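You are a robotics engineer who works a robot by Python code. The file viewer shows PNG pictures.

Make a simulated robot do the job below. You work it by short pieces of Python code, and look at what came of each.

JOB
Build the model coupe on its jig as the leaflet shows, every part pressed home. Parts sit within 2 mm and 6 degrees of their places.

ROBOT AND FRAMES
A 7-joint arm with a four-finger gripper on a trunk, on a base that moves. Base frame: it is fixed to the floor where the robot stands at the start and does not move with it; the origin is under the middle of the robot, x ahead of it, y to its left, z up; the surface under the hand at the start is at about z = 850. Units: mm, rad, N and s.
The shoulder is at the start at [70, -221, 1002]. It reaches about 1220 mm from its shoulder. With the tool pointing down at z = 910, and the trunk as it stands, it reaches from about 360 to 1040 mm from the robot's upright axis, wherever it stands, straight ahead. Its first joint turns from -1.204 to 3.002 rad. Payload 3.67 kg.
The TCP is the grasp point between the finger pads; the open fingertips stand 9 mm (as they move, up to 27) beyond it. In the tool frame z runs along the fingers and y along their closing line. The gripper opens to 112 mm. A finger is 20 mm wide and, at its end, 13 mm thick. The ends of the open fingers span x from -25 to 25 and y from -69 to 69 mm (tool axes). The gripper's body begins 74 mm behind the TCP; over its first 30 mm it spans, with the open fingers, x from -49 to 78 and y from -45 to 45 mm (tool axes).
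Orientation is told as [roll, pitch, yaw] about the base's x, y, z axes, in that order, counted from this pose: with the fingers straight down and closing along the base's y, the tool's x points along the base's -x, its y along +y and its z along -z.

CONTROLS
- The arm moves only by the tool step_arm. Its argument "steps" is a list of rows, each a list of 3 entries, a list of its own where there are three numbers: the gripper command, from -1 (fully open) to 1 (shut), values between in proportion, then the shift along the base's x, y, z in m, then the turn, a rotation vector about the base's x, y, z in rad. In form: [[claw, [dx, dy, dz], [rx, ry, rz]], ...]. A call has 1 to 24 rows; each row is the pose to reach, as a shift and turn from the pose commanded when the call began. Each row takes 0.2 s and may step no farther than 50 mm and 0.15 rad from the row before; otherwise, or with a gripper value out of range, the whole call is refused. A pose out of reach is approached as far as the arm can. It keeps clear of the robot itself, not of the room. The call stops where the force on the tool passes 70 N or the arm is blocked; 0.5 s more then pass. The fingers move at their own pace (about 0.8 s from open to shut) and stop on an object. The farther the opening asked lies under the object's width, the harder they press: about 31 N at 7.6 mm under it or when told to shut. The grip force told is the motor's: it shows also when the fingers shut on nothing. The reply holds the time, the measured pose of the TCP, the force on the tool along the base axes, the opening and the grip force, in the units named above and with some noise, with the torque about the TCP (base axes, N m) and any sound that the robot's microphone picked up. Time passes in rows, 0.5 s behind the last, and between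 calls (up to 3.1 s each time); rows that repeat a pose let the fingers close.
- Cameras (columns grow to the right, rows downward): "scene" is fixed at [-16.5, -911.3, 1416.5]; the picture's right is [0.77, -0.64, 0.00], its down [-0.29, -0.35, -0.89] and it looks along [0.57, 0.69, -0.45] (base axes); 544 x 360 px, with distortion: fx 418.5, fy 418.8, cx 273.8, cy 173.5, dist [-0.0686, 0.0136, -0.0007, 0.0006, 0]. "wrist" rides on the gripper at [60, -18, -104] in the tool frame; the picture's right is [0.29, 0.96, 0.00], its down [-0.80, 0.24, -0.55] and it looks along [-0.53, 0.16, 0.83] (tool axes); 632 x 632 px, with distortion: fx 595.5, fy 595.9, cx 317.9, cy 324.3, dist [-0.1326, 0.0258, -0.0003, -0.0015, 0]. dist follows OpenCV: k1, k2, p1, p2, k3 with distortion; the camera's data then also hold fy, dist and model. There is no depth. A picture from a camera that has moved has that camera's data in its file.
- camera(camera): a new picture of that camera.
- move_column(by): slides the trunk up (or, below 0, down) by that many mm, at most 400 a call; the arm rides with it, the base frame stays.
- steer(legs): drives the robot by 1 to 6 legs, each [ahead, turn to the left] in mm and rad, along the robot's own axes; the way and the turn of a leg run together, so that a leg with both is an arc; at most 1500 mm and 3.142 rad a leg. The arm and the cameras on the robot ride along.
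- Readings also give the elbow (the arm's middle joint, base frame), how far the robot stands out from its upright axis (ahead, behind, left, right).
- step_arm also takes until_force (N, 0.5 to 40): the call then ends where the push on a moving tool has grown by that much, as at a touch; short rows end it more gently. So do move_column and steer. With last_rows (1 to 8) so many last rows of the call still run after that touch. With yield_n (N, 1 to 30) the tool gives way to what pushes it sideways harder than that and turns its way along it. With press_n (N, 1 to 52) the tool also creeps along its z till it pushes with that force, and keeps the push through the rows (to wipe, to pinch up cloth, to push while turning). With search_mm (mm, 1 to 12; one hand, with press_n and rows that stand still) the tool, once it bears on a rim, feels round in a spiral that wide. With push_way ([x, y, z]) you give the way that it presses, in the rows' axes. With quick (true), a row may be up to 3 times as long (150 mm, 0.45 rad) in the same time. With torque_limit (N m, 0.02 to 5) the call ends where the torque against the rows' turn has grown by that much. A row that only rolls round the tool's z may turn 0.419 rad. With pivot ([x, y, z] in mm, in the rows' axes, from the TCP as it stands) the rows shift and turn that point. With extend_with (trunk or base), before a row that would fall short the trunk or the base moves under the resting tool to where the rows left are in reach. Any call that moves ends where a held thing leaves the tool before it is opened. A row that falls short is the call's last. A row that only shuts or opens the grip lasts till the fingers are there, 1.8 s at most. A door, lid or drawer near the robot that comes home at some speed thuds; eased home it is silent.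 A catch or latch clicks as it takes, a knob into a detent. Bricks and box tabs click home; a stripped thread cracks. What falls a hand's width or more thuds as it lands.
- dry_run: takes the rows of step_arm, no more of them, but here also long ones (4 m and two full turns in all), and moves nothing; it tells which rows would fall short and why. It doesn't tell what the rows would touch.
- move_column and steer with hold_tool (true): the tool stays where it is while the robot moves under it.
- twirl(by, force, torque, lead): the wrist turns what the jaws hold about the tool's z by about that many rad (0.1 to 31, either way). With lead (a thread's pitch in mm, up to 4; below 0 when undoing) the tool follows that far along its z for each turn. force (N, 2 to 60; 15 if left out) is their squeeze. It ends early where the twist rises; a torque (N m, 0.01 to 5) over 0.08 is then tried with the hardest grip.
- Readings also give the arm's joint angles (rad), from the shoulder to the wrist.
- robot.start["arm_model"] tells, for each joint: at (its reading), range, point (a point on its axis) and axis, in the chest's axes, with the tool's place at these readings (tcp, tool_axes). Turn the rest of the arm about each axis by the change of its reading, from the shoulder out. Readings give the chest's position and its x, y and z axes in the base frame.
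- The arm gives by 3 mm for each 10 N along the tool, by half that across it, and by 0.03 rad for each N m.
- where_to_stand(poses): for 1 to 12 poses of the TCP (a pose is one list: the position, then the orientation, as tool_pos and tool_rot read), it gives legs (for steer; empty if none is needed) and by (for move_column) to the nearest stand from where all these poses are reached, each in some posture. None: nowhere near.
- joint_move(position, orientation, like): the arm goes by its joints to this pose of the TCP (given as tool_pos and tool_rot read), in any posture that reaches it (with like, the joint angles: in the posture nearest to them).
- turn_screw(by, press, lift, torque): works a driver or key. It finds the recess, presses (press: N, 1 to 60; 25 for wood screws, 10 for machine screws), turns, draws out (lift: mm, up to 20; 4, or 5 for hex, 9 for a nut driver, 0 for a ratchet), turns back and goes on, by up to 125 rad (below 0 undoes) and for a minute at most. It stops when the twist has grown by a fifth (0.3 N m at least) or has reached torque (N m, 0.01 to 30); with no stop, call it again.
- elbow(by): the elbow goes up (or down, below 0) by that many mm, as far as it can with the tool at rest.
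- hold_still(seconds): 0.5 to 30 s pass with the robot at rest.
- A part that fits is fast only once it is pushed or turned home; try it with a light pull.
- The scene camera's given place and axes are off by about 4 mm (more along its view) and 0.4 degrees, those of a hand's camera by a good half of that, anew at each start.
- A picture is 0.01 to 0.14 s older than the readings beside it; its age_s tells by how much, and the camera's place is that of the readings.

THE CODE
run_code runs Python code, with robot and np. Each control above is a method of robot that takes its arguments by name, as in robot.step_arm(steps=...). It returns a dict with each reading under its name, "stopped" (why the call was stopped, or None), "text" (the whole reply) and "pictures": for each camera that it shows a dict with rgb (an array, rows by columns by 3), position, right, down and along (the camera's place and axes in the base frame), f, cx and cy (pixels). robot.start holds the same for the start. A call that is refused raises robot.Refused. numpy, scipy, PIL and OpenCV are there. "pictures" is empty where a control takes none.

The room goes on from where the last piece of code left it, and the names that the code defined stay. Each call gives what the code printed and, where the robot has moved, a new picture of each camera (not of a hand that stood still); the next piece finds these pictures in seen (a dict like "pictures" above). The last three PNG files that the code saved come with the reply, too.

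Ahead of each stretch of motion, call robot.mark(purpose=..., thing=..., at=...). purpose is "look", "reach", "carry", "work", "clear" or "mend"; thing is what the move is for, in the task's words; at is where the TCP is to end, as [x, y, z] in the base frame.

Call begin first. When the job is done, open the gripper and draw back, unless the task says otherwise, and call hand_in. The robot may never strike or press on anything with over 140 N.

Request:
begin()

```text
The code runs in /workdir/runs/start0.
time: 0.0
tool_pos: [552.3, -484.8, 1112.2]
tool_rot: [-0.001, -0.001, 0.0]
force: [0.5, -0.2, 0.3]
torque: [-0.02, 0.01, 0.0]
width: 111.7
grip_force: 0.1
joint angles: [2.96, -0.056, -0.602, 1.902, 0.164, -1.126, -0.66]
elbow: [195.6, -214.7, 1508.9]
trunk travel left (down, up): [-450.0, 390.0]
robot x, y, heading: [-1.4, 0.9, -0.002]
stands out: [618.0, 280.0, 300.0, 562.0]
chest position: [-0.3, -1.4, 1000.4]
chest axes: [[1.0, 0.0, -0.0001], [0.0, 1.0, 0.0004], [0.0001, -0.0004, 1.0]]
at 0 s; pictures: scene, wrist
```

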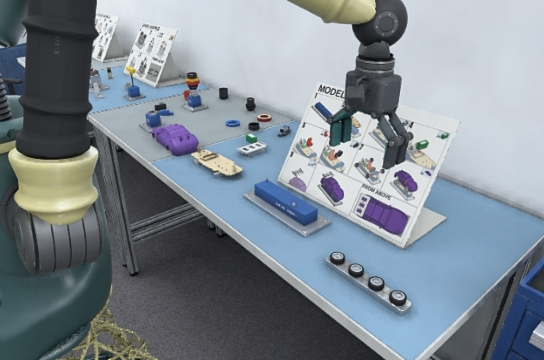

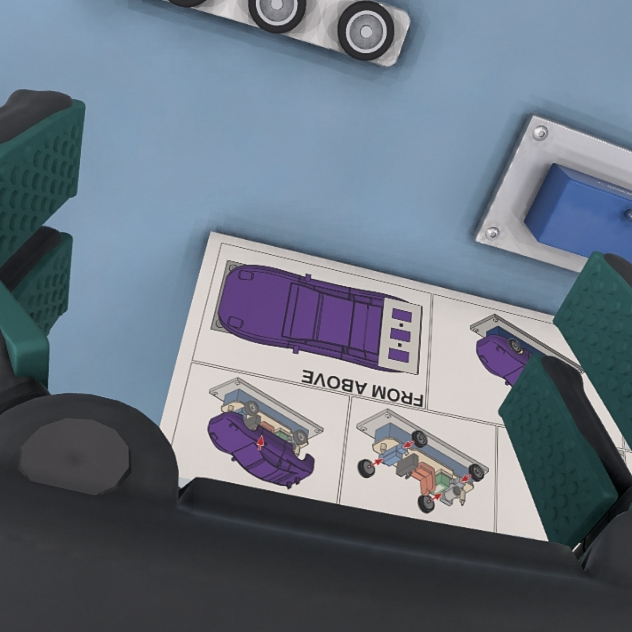

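```python
import numpy as np, cv2
from PIL import Image
print(robot.start.keys())
for k,v in robot.start.items():
    if k!='pictures': print(k, v)
for n,p in robot.start['pictures'].items():
    print(n, {k:(v if k!='rgb' else v.shape) for k,v in p.items()})
s=robot.start['pictures']['scene']['rgb']
def up(img,box,k,name):
    x0,y0,x1,y1=box
    im=Image.fromarray(img[y0:y1,x0:x1]).resize(((x1-x0)*k,(y1-y0)*k),Image.LANCZOS)
    im.save(name)
up(s,(260,70,480,260),6,'a.png')
up(s,(120,60,320,200),6,'b.png')
up(s,(0,0,544,360),3,'c.png')
```

```text
dict_keys(['stopped', 'text', 'time', 'tool_pos', 'tool_rot', 'force', 'torque', 'width', 'grip_force', 'joint angles', 'elbow', 'trunk travel left (down, up)', 'robot x, y, heading', 'stands out', 'chest position', 'chest axes', 'pictures', 'arm_model'])
stopped None
text time: 0.0
tool_pos: [552.3, -484.8, 1112.2]
tool_rot: [-0.001, -0.001, 0.0]
force: [0.5, -0.2, 0.3]
torque: [-0.02, 0.01, 0.0]
width: 111.7
grip_force: 0.1
joint angles: [2.96, -0.056, -0.602, 1.902, 0.164, -1.126, -0.66]
elbow: [195.6, -214.7, 1508.9]
trunk travel left (down, up): [-450.0, 390.0]
robot x, y, heading: [-1.4, 0.9, -0.002]
stands out: [618.0, 280.0, 300.0, 562.0]
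chest position: [-0.3, -1.4, 1000.4]
chest axes: [[1.0, 0.0, -0.0001], [0.0, 1.0, 0.0004], [0.0001, -0.0004, 1.0]]
time 0.0
tool_pos [552.3, -484.8, 1112.2]
tool_rot [-0.001, -0.001, 0.0]
force [0.5, -0.2, 0.3]
torque [-0.02, 0.01, 0.0]
width 111.7
grip_force 0.1
joint angles [2.96, -0.056, -0.602, 1.902, 0.164, -1.126, -0.66]
elbow [195.6, -214.7, 1508.9]
trunk travel left (down, up) [-450.0, 390.0]
robot x, y, heading [-1.4, 0.9, -0.002]
stands out [618.0, 280.0, 300.0, 562.0]
chest position [-0.3, -1.4, 1000.4]
chest axes [[1.0, 0.0, -0.0001], [0.0, 1.0, 0.0004], [0.0001, -0.0004, 1.0]]
arm_model {'at': [2.96008, -0.05568, -0.60301, 1.90154, 0.16424, -1.12591, -0.66026], 'range': [[-1.15192, 2.96706], [-0.40143, 2.56563], [-2.56563, 2.56563], [0.03491, 2.51327], [-2.86234, 2.86234], [-2.00713, 2.00713], [-3.00197, 3.00197]], 'point': [[69.9, -135.8, 0.1], [69.9, -221.1, 0.2], [98.0, -212.4, 153.4], [193.4, -212.7, 506.5], [318.9, -302.5, 473.1], [551.6, -483.2, 332.7], [551.6, -483.3, 277.7]], 'axis': [[0.0, -1.0, 0.0004], [0.9836, -0.0001, -0.1805], [0.1802, 0.0561, 0.982], [0.5495, 0.8223, -0.1478], [0.7131, -0.5538, -0.4299], [-0.6133, -0.7899, 0.0002], [0.0002, -0.0004, -1.0]], 'slides': [False, False, False, False, False, False, False], 'tcp': [551.7, -483.3, 111.2], 'tool_axes': [[-1.0, 0.0, -0.0002], [0.0, 1.0, -0.0004], [0.0002, -0.0004, -1.0]]}
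scene {'position': array([ -16.5, -911.3, 1416.5]), 'right': array([ 0.7693, -0.6388,  0.    ]), 'down': array([-0.2884, -0.3473, -0.8923]), 'along': array([ 0.57  ,  0.6865, -0.4515]), 'f': 418.5, 'cx': 273.8, 'cy': 173.5, 'fy': 418.8, 'dist': array([-0.0686,  0.0136, -0.0007,  0.0006,  0.    ]), 'model': 'radial', 'age_s': 0.069, 'rgb': (360, 544, 3)}
wrist {'position': array([ 491.8, -502.3, 1217. ]), 'right': array([-2.873e-01,  9.578e-01, -2.000e-04]), 'down': array([0.7974, 0.2393, 0.5539]), 'along': array([ 0.5306,  0.159 , -0.8326]), 'f': 595.5, 'cx': 317.9, 'cy': 324.3, 'fy': 595.9, 'dist': array([-0.1326,  0.0258, -0.0003, -0.0015,  0.    ]), 'model': 'radial', 'age_s': 0.036, 'rgb': (632, 632, 3)}
at 0 s; pictures: a.png, b.png, c.png
```

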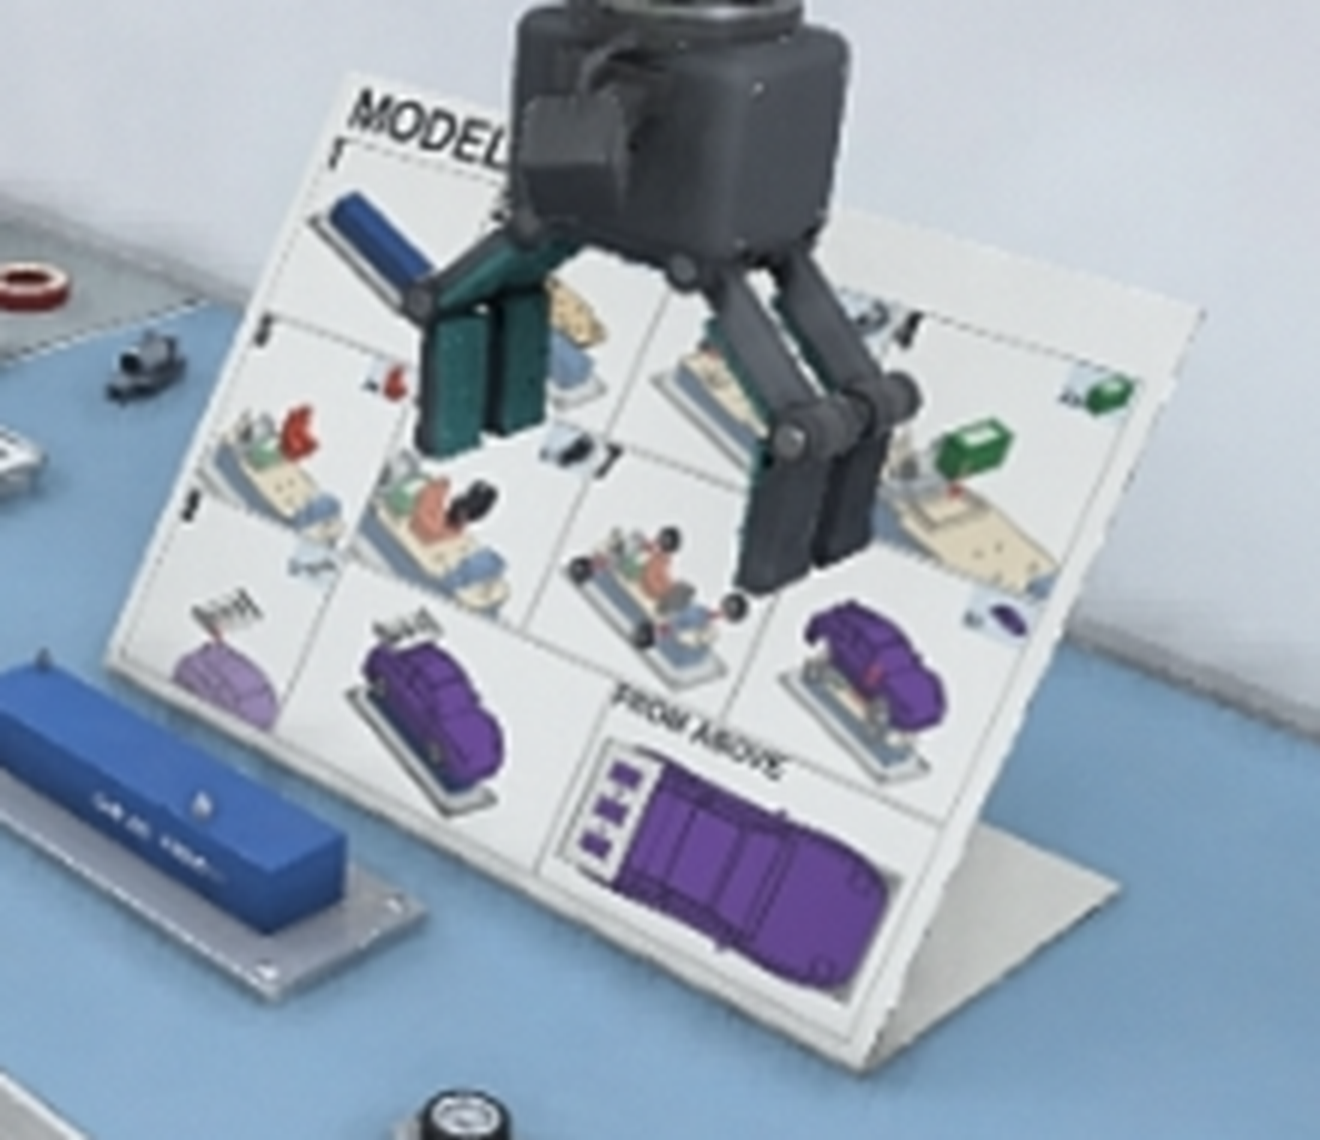

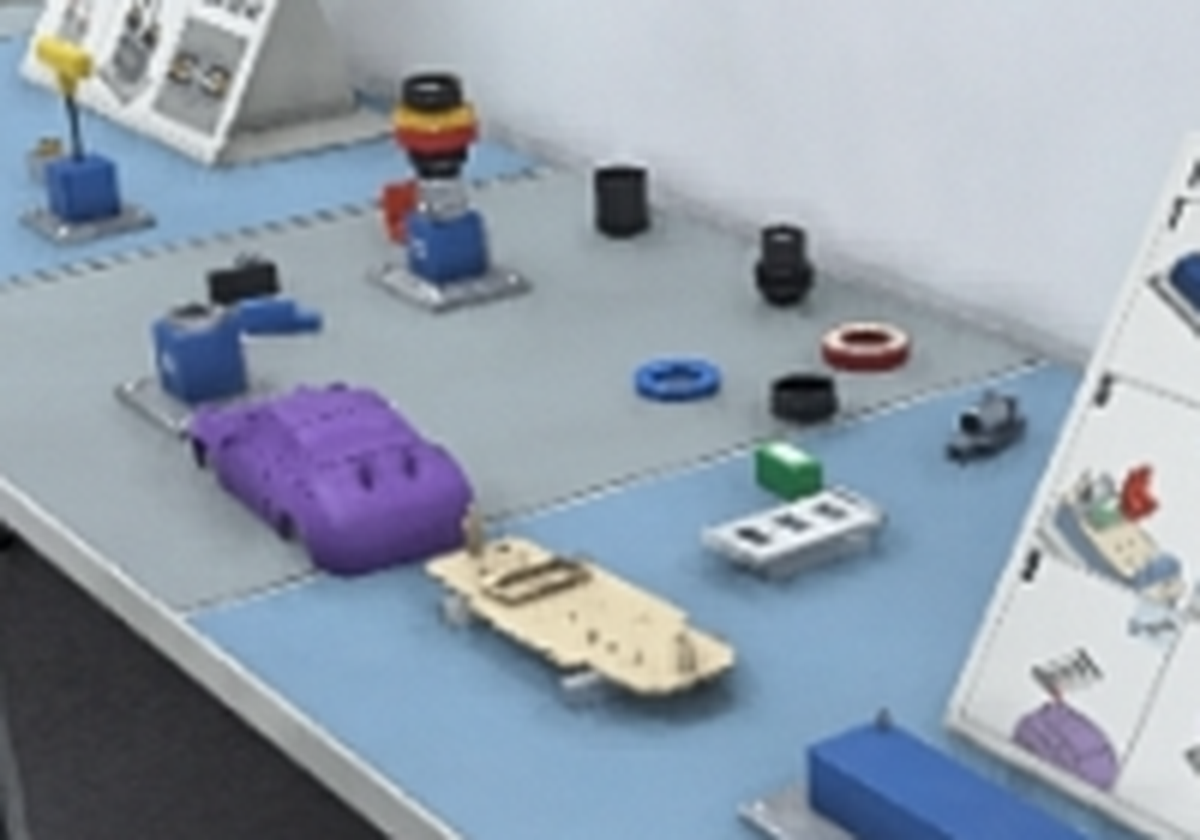

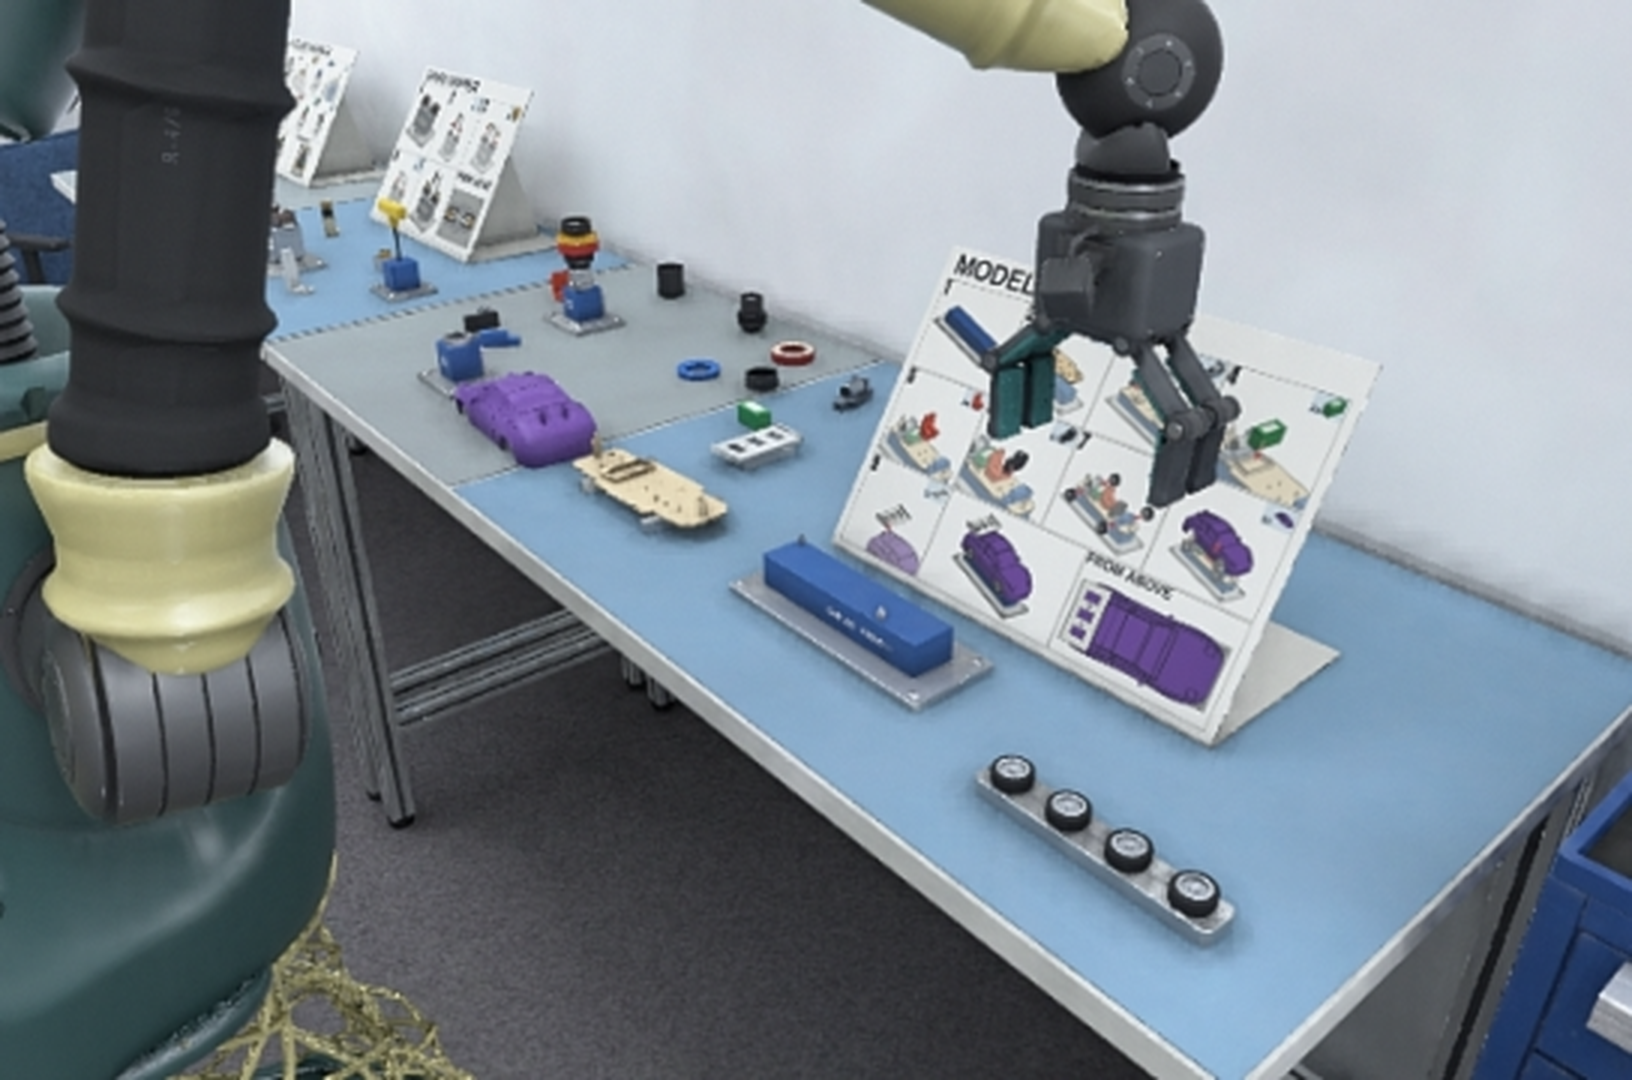

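```python
from scipy.spatial.transform import Rotation as Rot
np.set_printoptions(precision=1,suppress=True,linewidth=150)
def K(p): return np.array([[p['f'],0,p['cx']],[0,p['fy'],p['cy']],[0,0,1.]])
def Rc(p): return np.array([p['right'],p['down'],p['along']],float)  # rows
def ray(p,uv):
    n=cv2.undistortPointsIter(np.array([[uv]],float),K(p),np.array(p['dist'],float),None,None,(cv2.TERM_CRITERIA_COUNT|cv2.TERM_CRITERIA_EPS,50,1e-9))[0,0]
    d=Rc(p).T@np.array([n[0],n[1],1.]); return d/np.linalg.norm(d)
def onz(p,uv,z):
    d=ray(p,uv); o=np.array(p['position'],float); return o+d*(z-o[2])/d[2]
def proj(p,X):
    X=np.atleast_2d(np.array(X,float)); c=(X-np.array(p['position']))@Rc(p).T
    uv,_=cv2.projectPoints(c,np.zeros(3),np.zeros(3),K(p),np.array(p['dist'],float)); return uv[:,0]
def tri(obs):
    A=np.zeros((3,3));b=np.zeros(3)
    for p,uv in obs:
        d=ray(p,uv);M=np.eye(3)-np.outer(d,d);A+=M;b+=M@np.array(p['position'])
    X=np.linalg.solve(A,b)
    return X,[np.round(proj(p,X)[0]-uv,1) for p,uv in obs]
S0=robot.start['pictures']['scene'];W0=robot.start['pictures']['wrist']
c=lambda u,v:((u+.5)/3-.5,(v+.5)/3-.5)
for n,uv,z in [('jigplate near right',c(917,708),853),('plate far right',c(993,662),853),('plate near left',c(729,585),853),
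 ('leaf bl',c(833,545),850),('leaf br',c(1210,745),850),('w1',c(1012,770),870),('w2',c(1068,805),870),('w3',c(1128,845),870),('w4',c(1193,888),870),
 ('chassis',c(650,487),865),('body',c(525,415),875),('green',c(753,414),860),('white',c(757,443),865),('engine',c(852,393),860),('red',c(560,285),865),('black',c(482,320),860),('blue',c(497,339),855),
 ('edge',c(456,490),850),('edge2',c(1215,1078),850),('wall',c(893,362),850),('wall2',c(1620,655),850)]:
    print(n,onz(S0,uv,z))
print(tri([(S0,c(1012,770)),(W0,(366,31))]))
print(tri([(S0,c(1068,805)),(W0,(277,4))]))
print(tri([(S0,c(1210,745)),(W0,(212,231))]))
w=W0['rgb'][::-1,::-1].copy()
up(w,(30,100,480,420),3,'a.png')
```

```text
jigplate near right [ 547.9 -345.5  853. ]
plate far right [ 639.9 -338.5  853. ]
plate near left [548.7 -98.3 853. ]
leaf bl [674.5 -95.  850. ]
leaf br [ 685.2 -517.4  850. ]
w1 [ 530.5 -458.8  870. ]
w2 [ 531.4 -508.7  870. ]
w3 [ 530.5 -559.8  870. ]
w4 [ 529.7 -610.7  870. ]
chassis [593.3 101.2 865. ]
body [576.8 340.3 875. ]
green [802.6 203.7 860. ]
white [747.1 122.1 865. ]
engine [937.8 181.  860. ]
red [886.6 818.2 865. ]
black [719.2 748.4 860. ]
blue [702.9 669.  855. ]
edge [447.4 254.4 850. ]
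edge2 [ 437.3 -695.5  850. ]
wall [1072.5  252.6  850. ]
wall2 [1056.7 -672.4  850. ]
(array([ 522.1, -466.3,  878.7]), [array([0.2, 0. ]), array([ 0.7, -0.3])])
(array([ 522.9, -515. ,  878.5]), [array([-0.,  0.]), array([0., 0.])])
(array([ 670.9, -523.2,  859.6]), [array([-1. ,  0.3]), array([-2.7,  1.9])])
at 0 s; pictures: a.png
```

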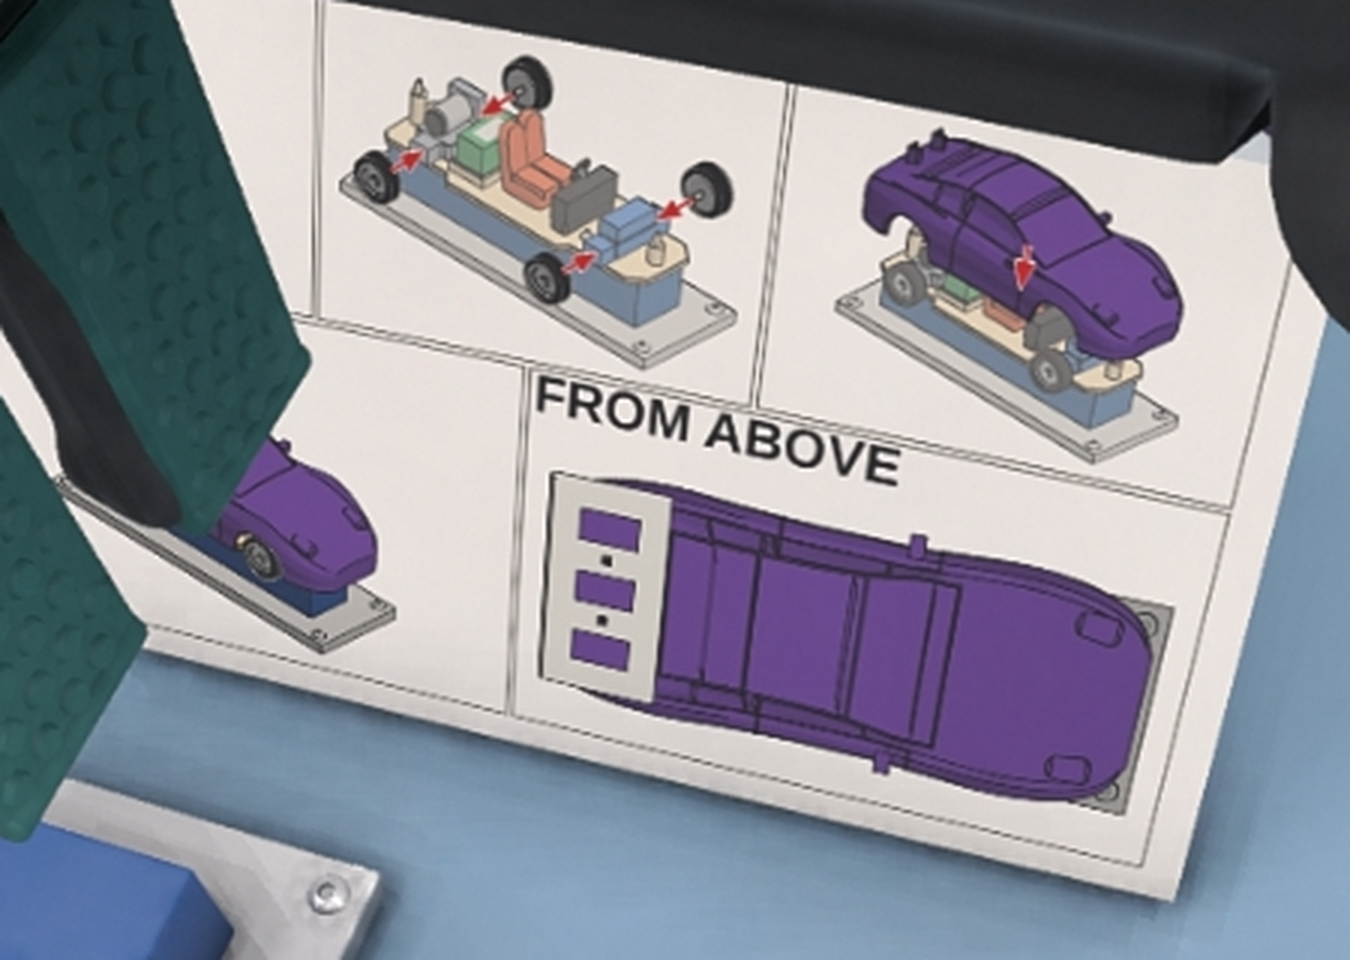

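```python
def ony(p,uv,y):
    d=ray(p,uv); o=np.array(p['position'],float); return o+d*(y-o[1])/d[1]
print(ony(S0,c(955,245),-100),ony(S0,c(1383,362),-523))
print(onz(S0,c(833,545),856),onz(S0,c(1210,745),856))
R0=np.diag([-1.,1,-1])
def Rt(rpy): return Rot.from_euler('xyz',rpy).as_matrix()@R0
def rpy_of(R): return Rot.from_matrix(R@R0.T).as_euler('xyz')
Rs=Rt(robot.start['tool_rot']); ps=np.array(robot.start['tool_pos'])
camp=Rs.T@(W0['position']-ps); camR=Rc(W0)@Rs
print(camp); print(np.round(camR,4).tolist())
def vcam(pos,R):
    q=dict(W0); q['position']=np.array(pos)+R@camp; M=camR@R.T; q['right'],q['down'],q['along']=M; return q
TL=ony(S0,c(955,245),-100);TR=ony(S0,c(1383,362),-523);BL=onz(S0,c(833,545),856);BR=onz(S0,c(1210,745),856)
for pos,rpy in [([560,-320,1170],[0,-0.55,-0.29]),([540,-300,1190],[0,-0.6,-0.29]),([500,-300,1200],[0,-0.6,-0.29]),([520,-310,1170],[0,-0.7,-0.29])]:
    q=vcam(pos,Rt(rpy)); print(q['position'],proj(q,[TL,TR,BL,BR]).round().tolist())
print(robot.dry_run(steps=[[-1,[-0.03,0.17,0.06],Rot.from_euler('xyz',[0,-0.7,-0.29]).as_rotvec().tolist()]])['text'])
```

```text
[ 817.8 -100.  1119.7] [ 822.7 -523.  1120.6]
[ 667.2 -103.7  856. ] [ 677.8 -521.6  856. ]
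[  60.4  -17.6 -104.8]
[[0.2873, 0.9578, -0.001], [-0.798, 0.2387, -0.5533], [-0.5298, 0.1598, 0.833]]
[ 453.1 -306.5 1227.8] [[688.0, 466.0], [51.0, 387.0], [737.0, -13.0], [103.0, -46.0]]
[ 430.5 -285.7 1242.4] [[645.0, 425.0], [54.0, 345.0], [704.0, -32.0], [99.0, -64.0]]
[ 390.5 -285.7 1252.4] [[620.0, 425.0], [80.0, 352.0], [676.0, 9.0], [121.0, -25.0]]
[ 406.  -294.3 1211.3] [[652.0, 429.0], [82.0, 336.0], [744.0, -29.0], [119.0, -78.0]]
would fall short: row 1 (row 1: the arm would meet the robot's body; short by 139.0 mm and 0.576 rad; another posture of the arm reaches the last pose; with extend_with the robot looks for a place from which the rows are in reach)
at 0 s; pictures: scene, wrist
```

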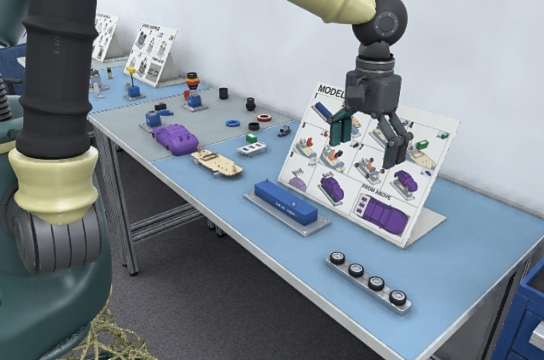

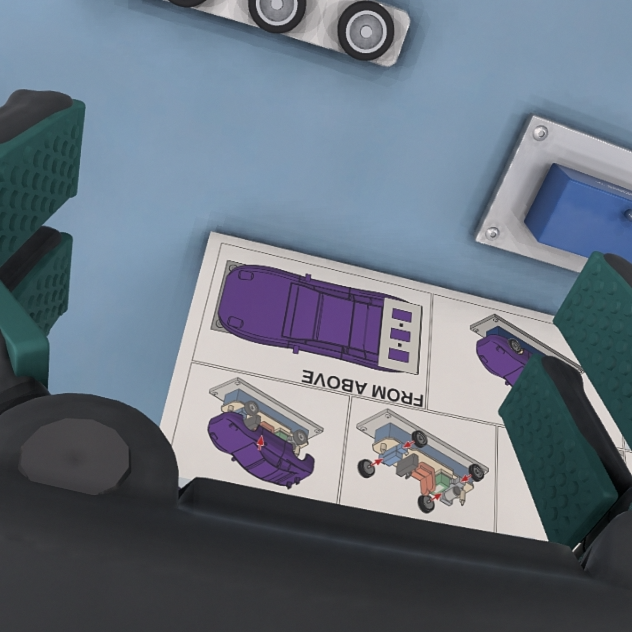

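```python
AM=robot.start['arm_model']
def fk(q,chest=(np.array([0,0,1000.]),np.eye(3))):
    T=np.eye(4);pts=[]
    for i in range(7):
        a=np.array(AM['axis'][i]);a=a/np.linalg.norm(a);p=np.array(AM['point'][i])
        pts.append((T@np.r_[p,1])[:3])
        R=Rot.from_rotvec(a*(q[i]-AM['at'][i])).as_matrix()
        M=np.eye(4);M[:3,:3]=R;M[:3,3]=p-R@p;T=T@M
    P=(T@np.r_[AM['tcp'],1])[:3];R=T[:3,:3]@np.array(AM['tool_axes']).T
    return chest[0]+chest[1]@P,chest[1]@R,[chest[0]+chest[1]@x for x in pts]
print(fk(AM['at']))
print(fk([0,0,0,0,0,0,0]))
cur=robot.start
def dry(poses,claw=-1):
    p0=np.array(cur['tool_pos']);Rr=Rt(cur['tool_rot'])
    rows=[[claw,((np.array(p)-p0)/1000).tolist(),Rot.from_matrix(Rt(r)@Rr.T).as_rotvec().tolist()] for p,r in poses]
    try: return robot.dry_run(steps=rows)['text']
    except robot.Refused as e: return 'REF '+str(e)
for pos,rpy in [([560,-320,1170],[0,-0.55,-0.29]),([600,-320,1170],[0,-0.45,-0.29]),([600,-320,1200],[0,-0.4,0]),([600,-350,1200],[0,-0.3,0]),([620,-320,1150],[0,-0.5,-0.29]),([590,100,1000],[0,0,0]),([590,100,880],[0,0,0])]:
    q=vcam(pos,Rt(rpy)); print(pos,rpy,q['position'],proj(q,[TL,TR,BL,BR]).round().tolist()); print('   ',dry([(pos,rpy)]))
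poses=[[593,101,870,0,0,0],[594,-220,900,0,0,0],[525,-610,870,0,0,0],[886,818,870,0,0,0],[719,748,870,0,0,0],[938,181,870,0,0,0]]
print(robot.where_to_stand(poses=poses)['text'])
```

```text
(array([ 551.7, -483.3, 1111.2]), array([[-1.,  0.,  0.],
       [ 0.,  1., -0.],
       [-0., -0., -1.]]), [array([  69.9, -135.8, 1000.1]), array([  69.9, -221.1, 1000.2]), array([  98. , -212.4, 1153.4]), array([ 193.4, -212.7, 1506.5]), array([ 318.9, -302.5, 1473.1]), array([ 551.6, -483.2, 1332.7]), array([ 551.6, -483.3, 1277.7])])
(array([  70. , -221.5, -221.3]), array([[-1.,  0., -0.],
       [ 0.,  1., -0.],
       [ 0., -0., -1.]]), [array([  69.9, -135.8, 1000.1]), array([  69.9, -221.1, 1000.1]), array([  69.9, -221.2,  844.1]), array([  33.4, -221.3,  480.1]), array([  70. , -221.3,  326.6]), array([  69.9, -221.4,    0.2]), array([  70. , -221.5,  -54.8])])
[560, -320, 1170] [0, -0.55, -0.29] [ 453.1 -306.5 1227.8] [[688.0, 466.0], [51.0, 387.0], [737.0, -13.0], [103.0, -46.0]]
    would fall short: row 1 (row 1: the arm would meet the robot's body; short by 124.0 mm and 0.436 rad; another posture of the arm reaches the last pose; with extend_with the robot looks for a place from which the rows are in reach)
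[600, -320, 1170] [0, -0.45, -0.29] [ 499.2 -308.3 1238.1] [[720.0, 476.0], [10.0, 407.0], [732.0, -28.0], [78.0, -48.0]]
    would fall short: row 1 (row 1: the arm would meet the robot's body; short by 114.0 mm and 0.332 rad; another posture of the arm reaches the last pose; with extend_with the robot looks for a place from which the rows are in reach)
[600, -320, 1200] [0, -0.4, 0] [ 503.5 -337.6 1273. ] [[563.0, 467.0], [-114.0, 318.0], [629.0, 48.0], [45.0, -132.0]]
    would fall short: row 1 (row 1: the arm would meet the robot's body; short by 116.0 mm and 0.227 rad; another posture of the arm reaches the last pose; with extend_with the robot looks for a place from which the rows are in reach)
[600, -350, 1200] [0, -0.3, 0] [ 511.3 -367.6 1282.3] [[598.0, 510.0], [-79.0, 370.0], [636.0, 104.0], [85.0, -64.0]]
    would fall short: row 1 (row 1: the arm would meet the robot's body; short by 83.0 mm and 0.14 rad; another posture of the arm reaches the last pose; with extend_with the robot looks for a place from which the rows are in reach)
[620, -320, 1150] [0, -0.5, -0.29] [ 516.  -307.3 1213.1] [[747.0, 489.0], [-11.0, 403.0], [780.0, -67.0], [59.0, -91.0]]
    would fall short: row 1 (row 1: the arm would meet the robot's body; short by 109.0 mm and 0.332 rad; another posture of the arm reaches the last pose; with extend_with the robot looks for a place from which the rows are in reach)
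[590, 100, 1000] [0, 0, 0] [ 529.6   82.4 1104.8] [[-2065.0, 2120.0], [-10558456.0, 1560950.0], [-154.0, 168.0], [-5379.0, -1176.0]]
    would fall short: row 1 (row 1: the arm would meet the robot's body; short by 470.0 mm and 0.0 rad; another posture of the arm reaches the last pose; with extend_with the robot looks for a place from which the rows are in reach)
[590, 100, 880] [0, 0, 0] [529.6  82.4 984.8] [[-404319044.0, 410358165.0], [4452743.0, -1103584.0], [-408.0, 304.0], [-239338.0, -37212.0]]
    would fall short: row 1 (row 1: the arm would meet the robot's body; short by 460.0 mm and 0.0 rad; another posture of the arm reaches the last pose; with extend_with the robot looks for a place from which the rows are in reach)
legs: [[0.0, 1.19], [403.9, 0.0], [0.0, -1.19]]
by: 200.0
at 0 s; pictures: scene, wrist
```

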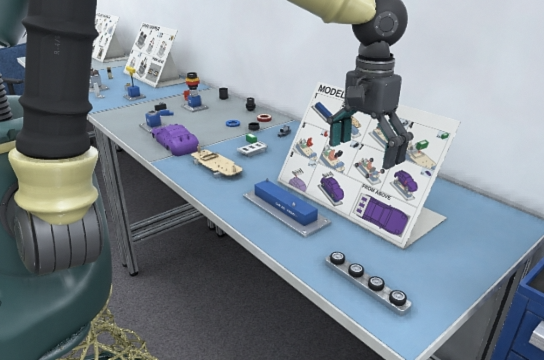

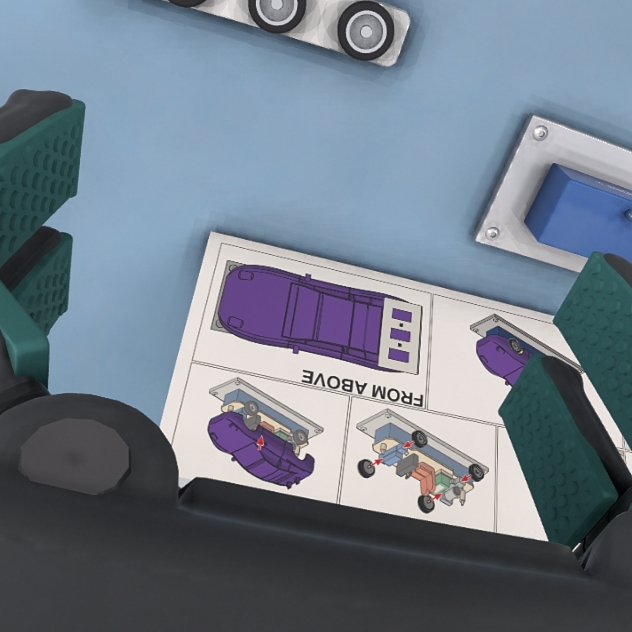

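```python
from scipy.optimize import least_squares
RNG=np.array(AM['range'])
def chest_of(x,y,h,z): return (np.array([x,y,z],float),Rot.from_euler('z',h).as_matrix())
def jac(q,ch):
    P,R,pts=fk(q,ch);J=np.zeros((6,7))
    for i in range(7):
        dq=np.array(q,float);dq[i]+=1e-5;P2,R2,_=fk(dq,ch)
        J[:3,i]=(P2-P)/1e-5/1000;J[3:,i]=Rot.from_matrix(R2@R.T).as_rotvec()/1e-5
    return J,P,R
def track(q,ch,P1,R1,n=25):
    q=np.array(q,float);P0,Ra,_=fk(q,ch);rv=Rot.from_matrix(R1@Ra.T).as_rotvec();out=[]
    for k in range(1,n+1):
        Pt=P0+(np.array(P1)-P0)*k/n;Rr=Rot.from_rotvec(rv*k/n).as_matrix()@Ra
        for it in range(3):
            J,P,R=jac(q,ch);e=np.r_[(Pt-P)/1000,Rot.from_matrix(Rr@R.T).as_rotvec()]
            q=q+J.T@np.linalg.solve(J@J.T+1e-5*np.eye(6),e)
        out.append(q.copy())
    return np.array(out)
def ik(ch,P1,R1,q0,w=0.05):
    def f(q):
        P,R,pts=fk(q,ch)
        return np.r_[(P-P1)/10,Rot.from_matrix(R@R1.T).as_rotvec()*30,w*(q-np.array(q0))*np.array([1,1,1,.2,.5,.2,.1])]
    r=least_squares(f,np.clip(q0,RNG[:,0]+.02,RNG[:,1]-.02),bounds=(RNG[:,0]+.01,RNG[:,1]-.01))
    return r.x,np.linalg.norm(r.fun[:6])
np.set_printoptions(precision=2)
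ch0=chest_of(0,0,0,1000)
o=track(AM['at'],ch0,[590,100,1000],R0)
print(o[:6]); 
print(robot.dry_run(steps=[[-1,[0,0.02,0],[0,0,0]]]).keys())
for h,bx,by,z in [(0.35,85,335,1200),(0.45,73,321,1200),(0.35,85,335,1300)]:
    ch=chest_of(bx,by,h,z);print('stand',h,bx,by,z,'shoulder',fk(AM['at'],ch)[2][1])
    q=np.array(AM['at'])
    for n,P in [('chassis',[593,101,880]),('up',[593,101,980]),('jig',[594,-220,980]),('jig',[594,-220,900]),('blue',[703,669,960]),('jig',[594,-220,960]),('engine',[938,181,900]),('jig',[594,-220,960]),('seat',[886,818,900]),('jig',[594,-220,960])]:
        o=track(q,ch,P,R0,12);q=o[-1];print(n,q,fk(q,ch)[2][3].round())
print(onz(S0,c(400,822),0))
for dz,h in [(200,0),(200,.15),(300,0),(300,0.15)]:
    Rh=Rot.from_euler('z',h).as_matrix();q=vcam(Rh@ps+[0,0,dz],Rh@R0);print(dz,h,proj(q,[TL,TR,BL,BR]).round().tolist())
```

```text
[[ 2.97 -0.08 -0.58  1.93  0.18 -1.12 -0.64]
 [ 2.97 -0.11 -0.55  1.95  0.21 -1.11 -0.62]
 [ 2.98 -0.14 -0.52  1.98  0.23 -1.1  -0.61]
 [ 2.98 -0.17 -0.49  2.    0.25 -1.09 -0.59]
 [ 2.99 -0.19 -0.46  2.01  0.27 -1.09 -0.57]
 [ 2.99 -0.22 -0.43  2.03  0.3  -1.08 -0.55]]
dict_keys(['stopped', 'text', 'every row is in reach', 'pictures'])
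stand 0.35 85 335 1200 shoulder [ 226.48  151.27 1200.2 ]
chassis [ 2.53  0.32 -0.38  2.51  0.45  0.05 -0.59] [ 576.   93. 1582.]
up [ 2.74  0.11 -0.48  2.54  0.44 -0.22 -0.57] [ 468.  163. 1662.]
jig [ 2.85  0.46 -1.09  2.19  0.14 -0.41 -0.92] [ 453.  -44. 1627.]
jig [ 2.77  0.61 -1.03  2.18  0.14 -0.27 -0.92] [ 492.  -95. 1575.]
blue [ 2.51 -0.68  0.06  1.73  0.74 -0.78  0.27] [ 366.  551. 1504.]
jig [ 2.82  0.49 -1.08  2.19  0.17 -0.38 -0.95] [ 467.  -53. 1615.]
engine [ 2.23  0.04 -0.39  1.7   0.49 -0.62 -0.34] [ 643.  266. 1492.]
jig [ 2.82  0.49 -1.08  2.19  0.17 -0.38 -0.95] [ 467.  -54. 1615.]
seat [ 1.91 -0.62 -0.33  0.85  0.57 -1.11  0.56] [ 520.  568. 1310.]
jig [ 2.8   0.48 -1.08  2.19  0.25 -0.38 -1.02] [ 475.  -45. 1614.]
stand 0.45 73 321 1200 shoulder [ 232.11  152.32 1200.2 ]
chassis [ 2.57  0.38 -0.48  2.52  0.43  0.06 -0.58] [ 581.   90. 1583.]
up [ 2.76  0.15 -0.58  2.55  0.43 -0.21 -0.57] [ 471.  160. 1663.]
jig [ 2.91  0.49 -1.21  2.2   0.13 -0.41 -0.92] [ 455.  -45. 1628.]
jig [ 2.85  0.64 -1.16  2.19  0.13 -0.26 -0.92] [ 494.  -96. 1576.]
blue [ 2.46 -0.61 -0.03  1.75  0.73 -0.77  0.27] [ 369.  550. 1508.]
jig [ 2.89  0.52 -1.2   2.2   0.16 -0.37 -0.95] [ 469.  -55. 1616.]
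engine [ 2.25  0.13 -0.44  1.71  0.48 -0.61 -0.33] [ 647.  263. 1496.]
jig [ 2.89  0.52 -1.2   2.2   0.16 -0.37 -0.95] [ 468.  -55. 1616.]
seat [ 1.9  -0.53 -0.36  0.88  0.58 -1.09  0.55] [ 520.  571. 1315.]
jig [ 2.86  0.52 -1.2   2.2   0.23 -0.37 -1.01] [ 476.  -48. 1615.]
stand 0.35 85 335 1300 shoulder [ 226.48  151.27 1300.2 ]
chassis [ 2.29  0.49 -0.27  2.43  0.42  0.25 -0.6 ] [ 655.   40. 1575.]
up [ 2.53  0.32 -0.38  2.51  0.46  0.05 -0.6 ] [ 576.   93. 1682.]
jig [ 2.75  0.64 -1.01  2.17  0.15 -0.23 -0.93] [ 502. -106. 1660.]
jig [ 2.64  0.79 -0.93  2.12  0.14 -0.12 -0.93] [ 534. -150. 1594.]
blue [ 2.33 -0.72  0.    1.71  0.83 -0.66  0.21] [ 400.  578. 1544.]
jig [ 2.7   0.67 -1.    2.16  0.27 -0.21 -1.04] [ 518. -110. 1644.]
engine [ 2.08  0.07 -0.36  1.65  0.59 -0.53 -0.41] [ 684.  269. 1521.]
jig [ 2.7   0.67 -1.    2.16  0.28 -0.21 -1.05] [ 519. -110. 1644.]
seat [ 1.73 -0.63 -0.45  0.77  0.64 -1.05  0.55] [ 531.  573. 1335.]
jig [ 2.67  0.65 -0.99  2.16  0.43 -0.22 -1.19] [ 529.  -99. 1643.]
[488.4  828.37   0.  ]
200 0 [[653.0, 545.0], [157.0, 457.0], [621.0, 255.0], [242.0, 150.0]]
200 0.15 [[549.0, 507.0], [-9.0, 320.0], [554.0, 210.0], [159.0, 31.0]]
300 0 [[610.0, 461.0], [182.0, 371.0], [587.0, 218.0], [252.0, 123.0]]
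300 0.15 [[516.0, 420.0], [50.0, 247.0], [525.0, 177.0], [182.0, 19.0]]
at 0 s; pictures: scene, wrist
```

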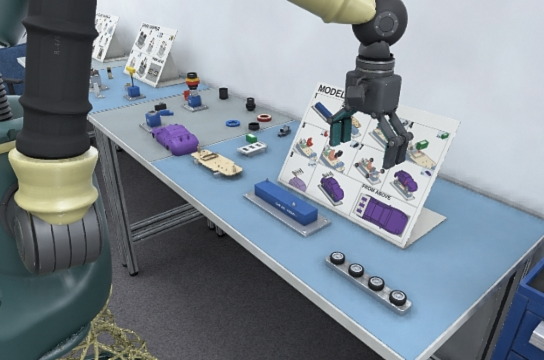

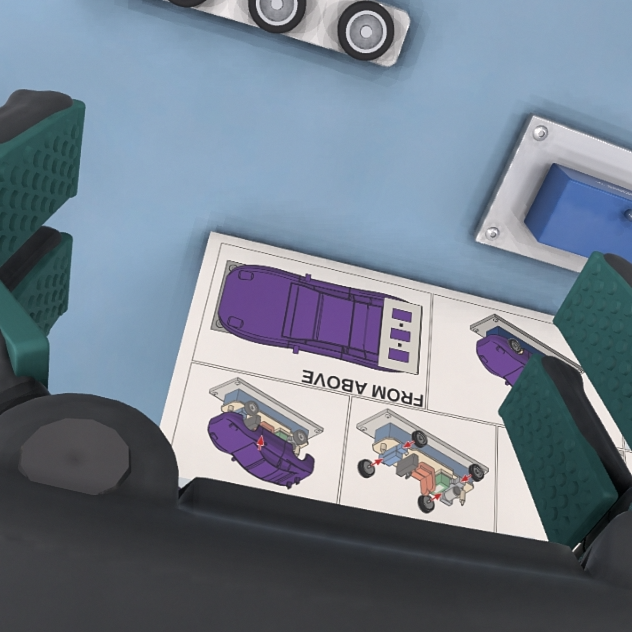

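```python
LOG=[]
def show(r,keys=('stopped','tool_pos','tool_rot','force','torque','width','grip_force','joint angles','robot x, y, heading')):
    global cur
    if 'tool_pos' in r: cur=r
    print('; '.join(f"{k}: {r.get(k)}" for k in keys))
    extra=[l for l in r['text'].split('\n') if not any(l.startswith(k) for k in ('time','tool_pos','tool_rot','force:','torque:','width','grip_force','joint angles','elbow','trunk travel','robot x','stands out','chest'))]
    if extra: print('  >>',' | '.join(extra))
    LOG.append(r)
    return r
PIC={}
def snap(name,cam='wrist'):
    r=robot.camera(camera=cam);p=r['pictures'][cam];PIC[name]=p;return p
robot.mark(purpose='look',thing='leaflet',at=[618,-397,1412])
show(robot.move_column(by=300))
snap('leaf0')
show(robot.steer(legs=[[0,0.15]]))
p=snap('leaf1')
print(cur['text'])
def rect(p,O,U,V,w,h,s):
    # plane image: origin O, U right, V down, s px/mm
    xs,ys=np.meshgrid(np.arange(int(w*s))/s,np.arange(int(h*s))/s)
    X=np.array(O)+xs[...,None]*np.array(U)+ys[...,None]*np.array(V)
    cc=(X-np.array(p['position']))@Rc(p).T
    x=cc[...,0]/cc[...,2];y=cc[...,1]/cc[...,2];r2=x*x+y*y;k1,k2,p1,p2,k3=p['dist']
    f=1+k1*r2+k2*r2*r2
    u=p['f']*(x*f+2*p1*x*y+p2*(r2+2*x*x))+p['cx'];v=p['fy']*(y*f+p1*(r2+2*y*y)+2*p2*x*y)+p['cy']
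    return cv2.remap(p['rgb'],u.astype(np.float32),v.astype(np.float32),cv2.INTER_CUBIC)
LV=(BL-TL)/np.linalg.norm(BL-TL)
Image.fromarray(rect(p,TL+[0,15,0]-10*LV,[0,-1,0],LV,450,330,3.5)).save('a.png')
```

```text
stopped: None; tool_pos: [552.1, -484.4, 1411.8]; tool_rot: [-0.001, -0.001, 0.0]; force: [-1.0, -0.3, -0.9]; torque: [-0.02, 0.02, 0.02]; width: 111.7; grip_force: 0.1; joint angles: [2.96, -0.058, -0.604, 1.901, 0.166, -1.129, -0.661]; robot x, y, heading: [-1.4, 0.9, -0.002]
stopped: None; tool_pos: [618.1, -396.2, 1412.2]; tool_rot: [0.002, 0.0, 0.149]; force: [0.3, 0.0, 0.5]; torque: [-0.01, 0.02, 0.0]; width: 111.7; grip_force: 0.1; joint angles: [2.96, -0.058, -0.604, 1.899, 0.166, -1.129, -0.661]; robot x, y, heading: [-1.6, 4.6, 0.151]
time: 5.9
tool_pos: [618.1, -396.2, 1412.2]
tool_rot: [0.002, 0.0, 0.149]
force: [0.3, 0.0, 0.5]
torque: [-0.01, 0.02, 0.0]
width: 111.7
grip_force: 0.1
joint angles: [2.96, -0.058, -0.604, 1.899, 0.166, -1.129, -0.661]
elbow: [220.9, -181.2, 1803.1]
trunk travel left (down, up): [-748.0, 92.0]
robot x, y, heading: [-1.6, 4.6, 0.151]
stands out: [618.0, 280.0, 300.0, 563.0]
chest position: [0.8, -0.9, 1300.5]
chest axes: [[0.9889, 0.1487, 0.0], [-0.1487, 0.9889, 0.0007], [0.0001, -0.0007, 1.0]]
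at 6 s; pictures: scene, wrist, a.png
```

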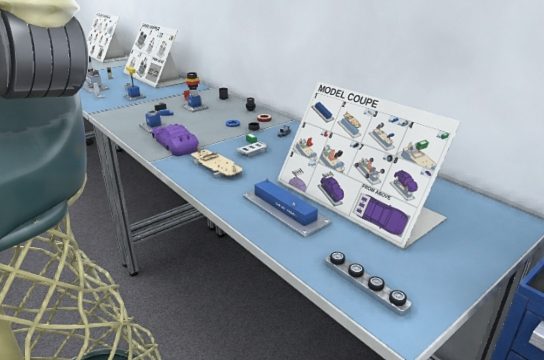

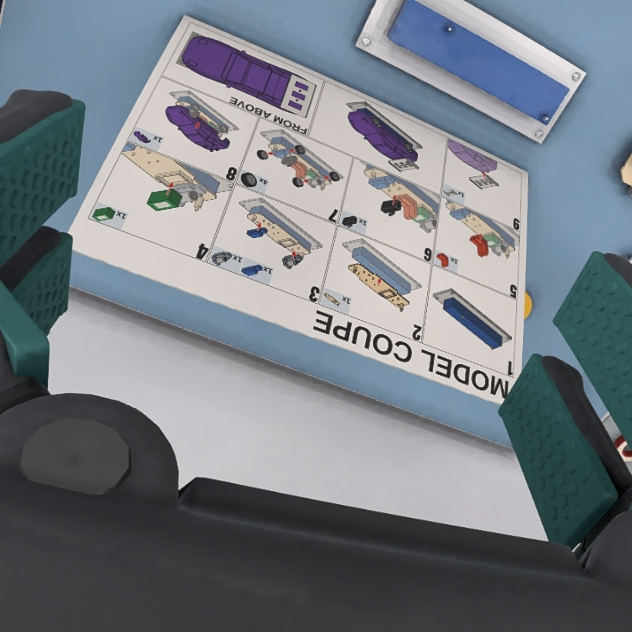

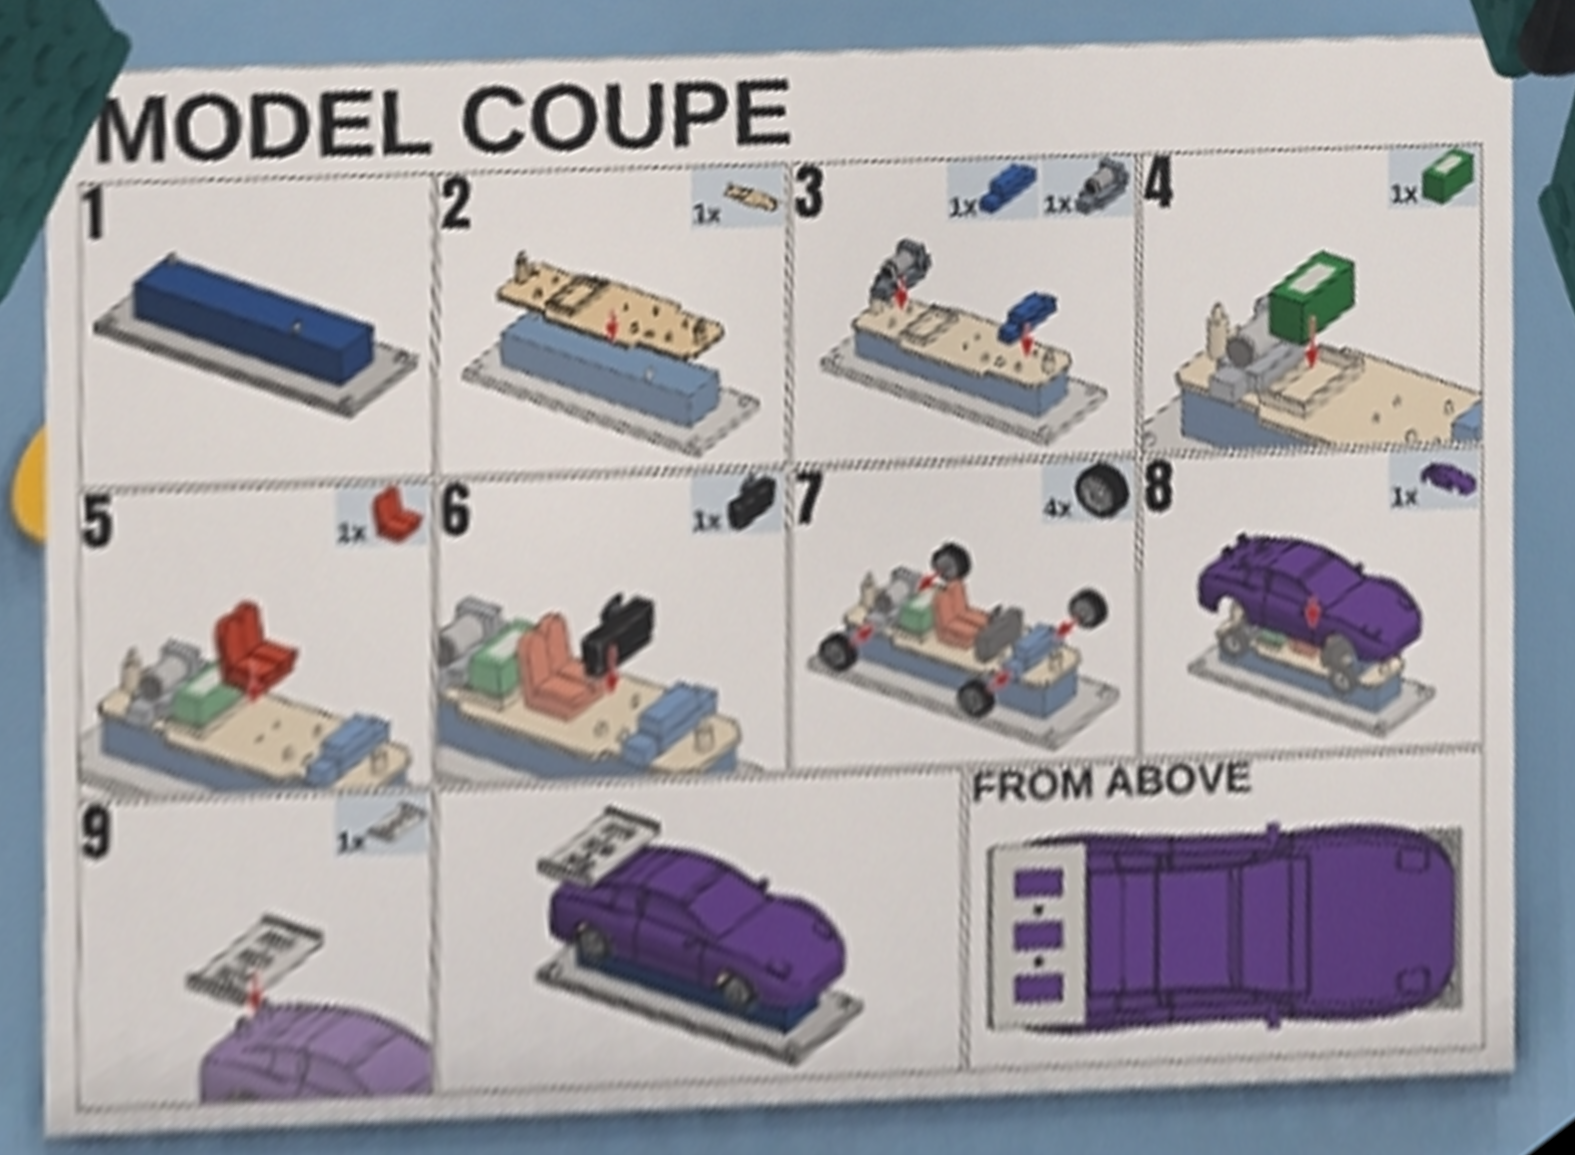

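```python
def snapavg(name,cam='wrist',n=6):
    ps_=[robot.camera(camera=cam)['pictures'][cam] for _ in range(n)]
    p=dict(ps_[-1]);p['rgb']=np.mean([q['rgb'].astype(np.float32) for q in ps_],0).round().astype(np.uint8)
    for k in ('position','right','down','along'): p[k]=np.mean([q[k] for q in ps_],0)
    print('pos spread',np.std([q['position'] for q in ps_],0))
    PIC[name]=p;return p
p=snapavg('leaf1')
S1=snapavg('scene1','scene',8)
Image.fromarray(rect(p,TL+[0,-100,0]+25*LV,[0,-1,0],LV,320,105,5)).save('a.png')
Image.fromarray(rect(p,TL+[0,0,0]+115*LV,[0,-1,0],LV,320,195,5)).save('b.png')
up(S1['rgb'],(135,60,300,185),9,'c.png')
```

```text
pos spread [0. 0. 0.]
pos spread [0. 0. 0.]
at 6 s; pictures: a.png, b.png, c.png
```

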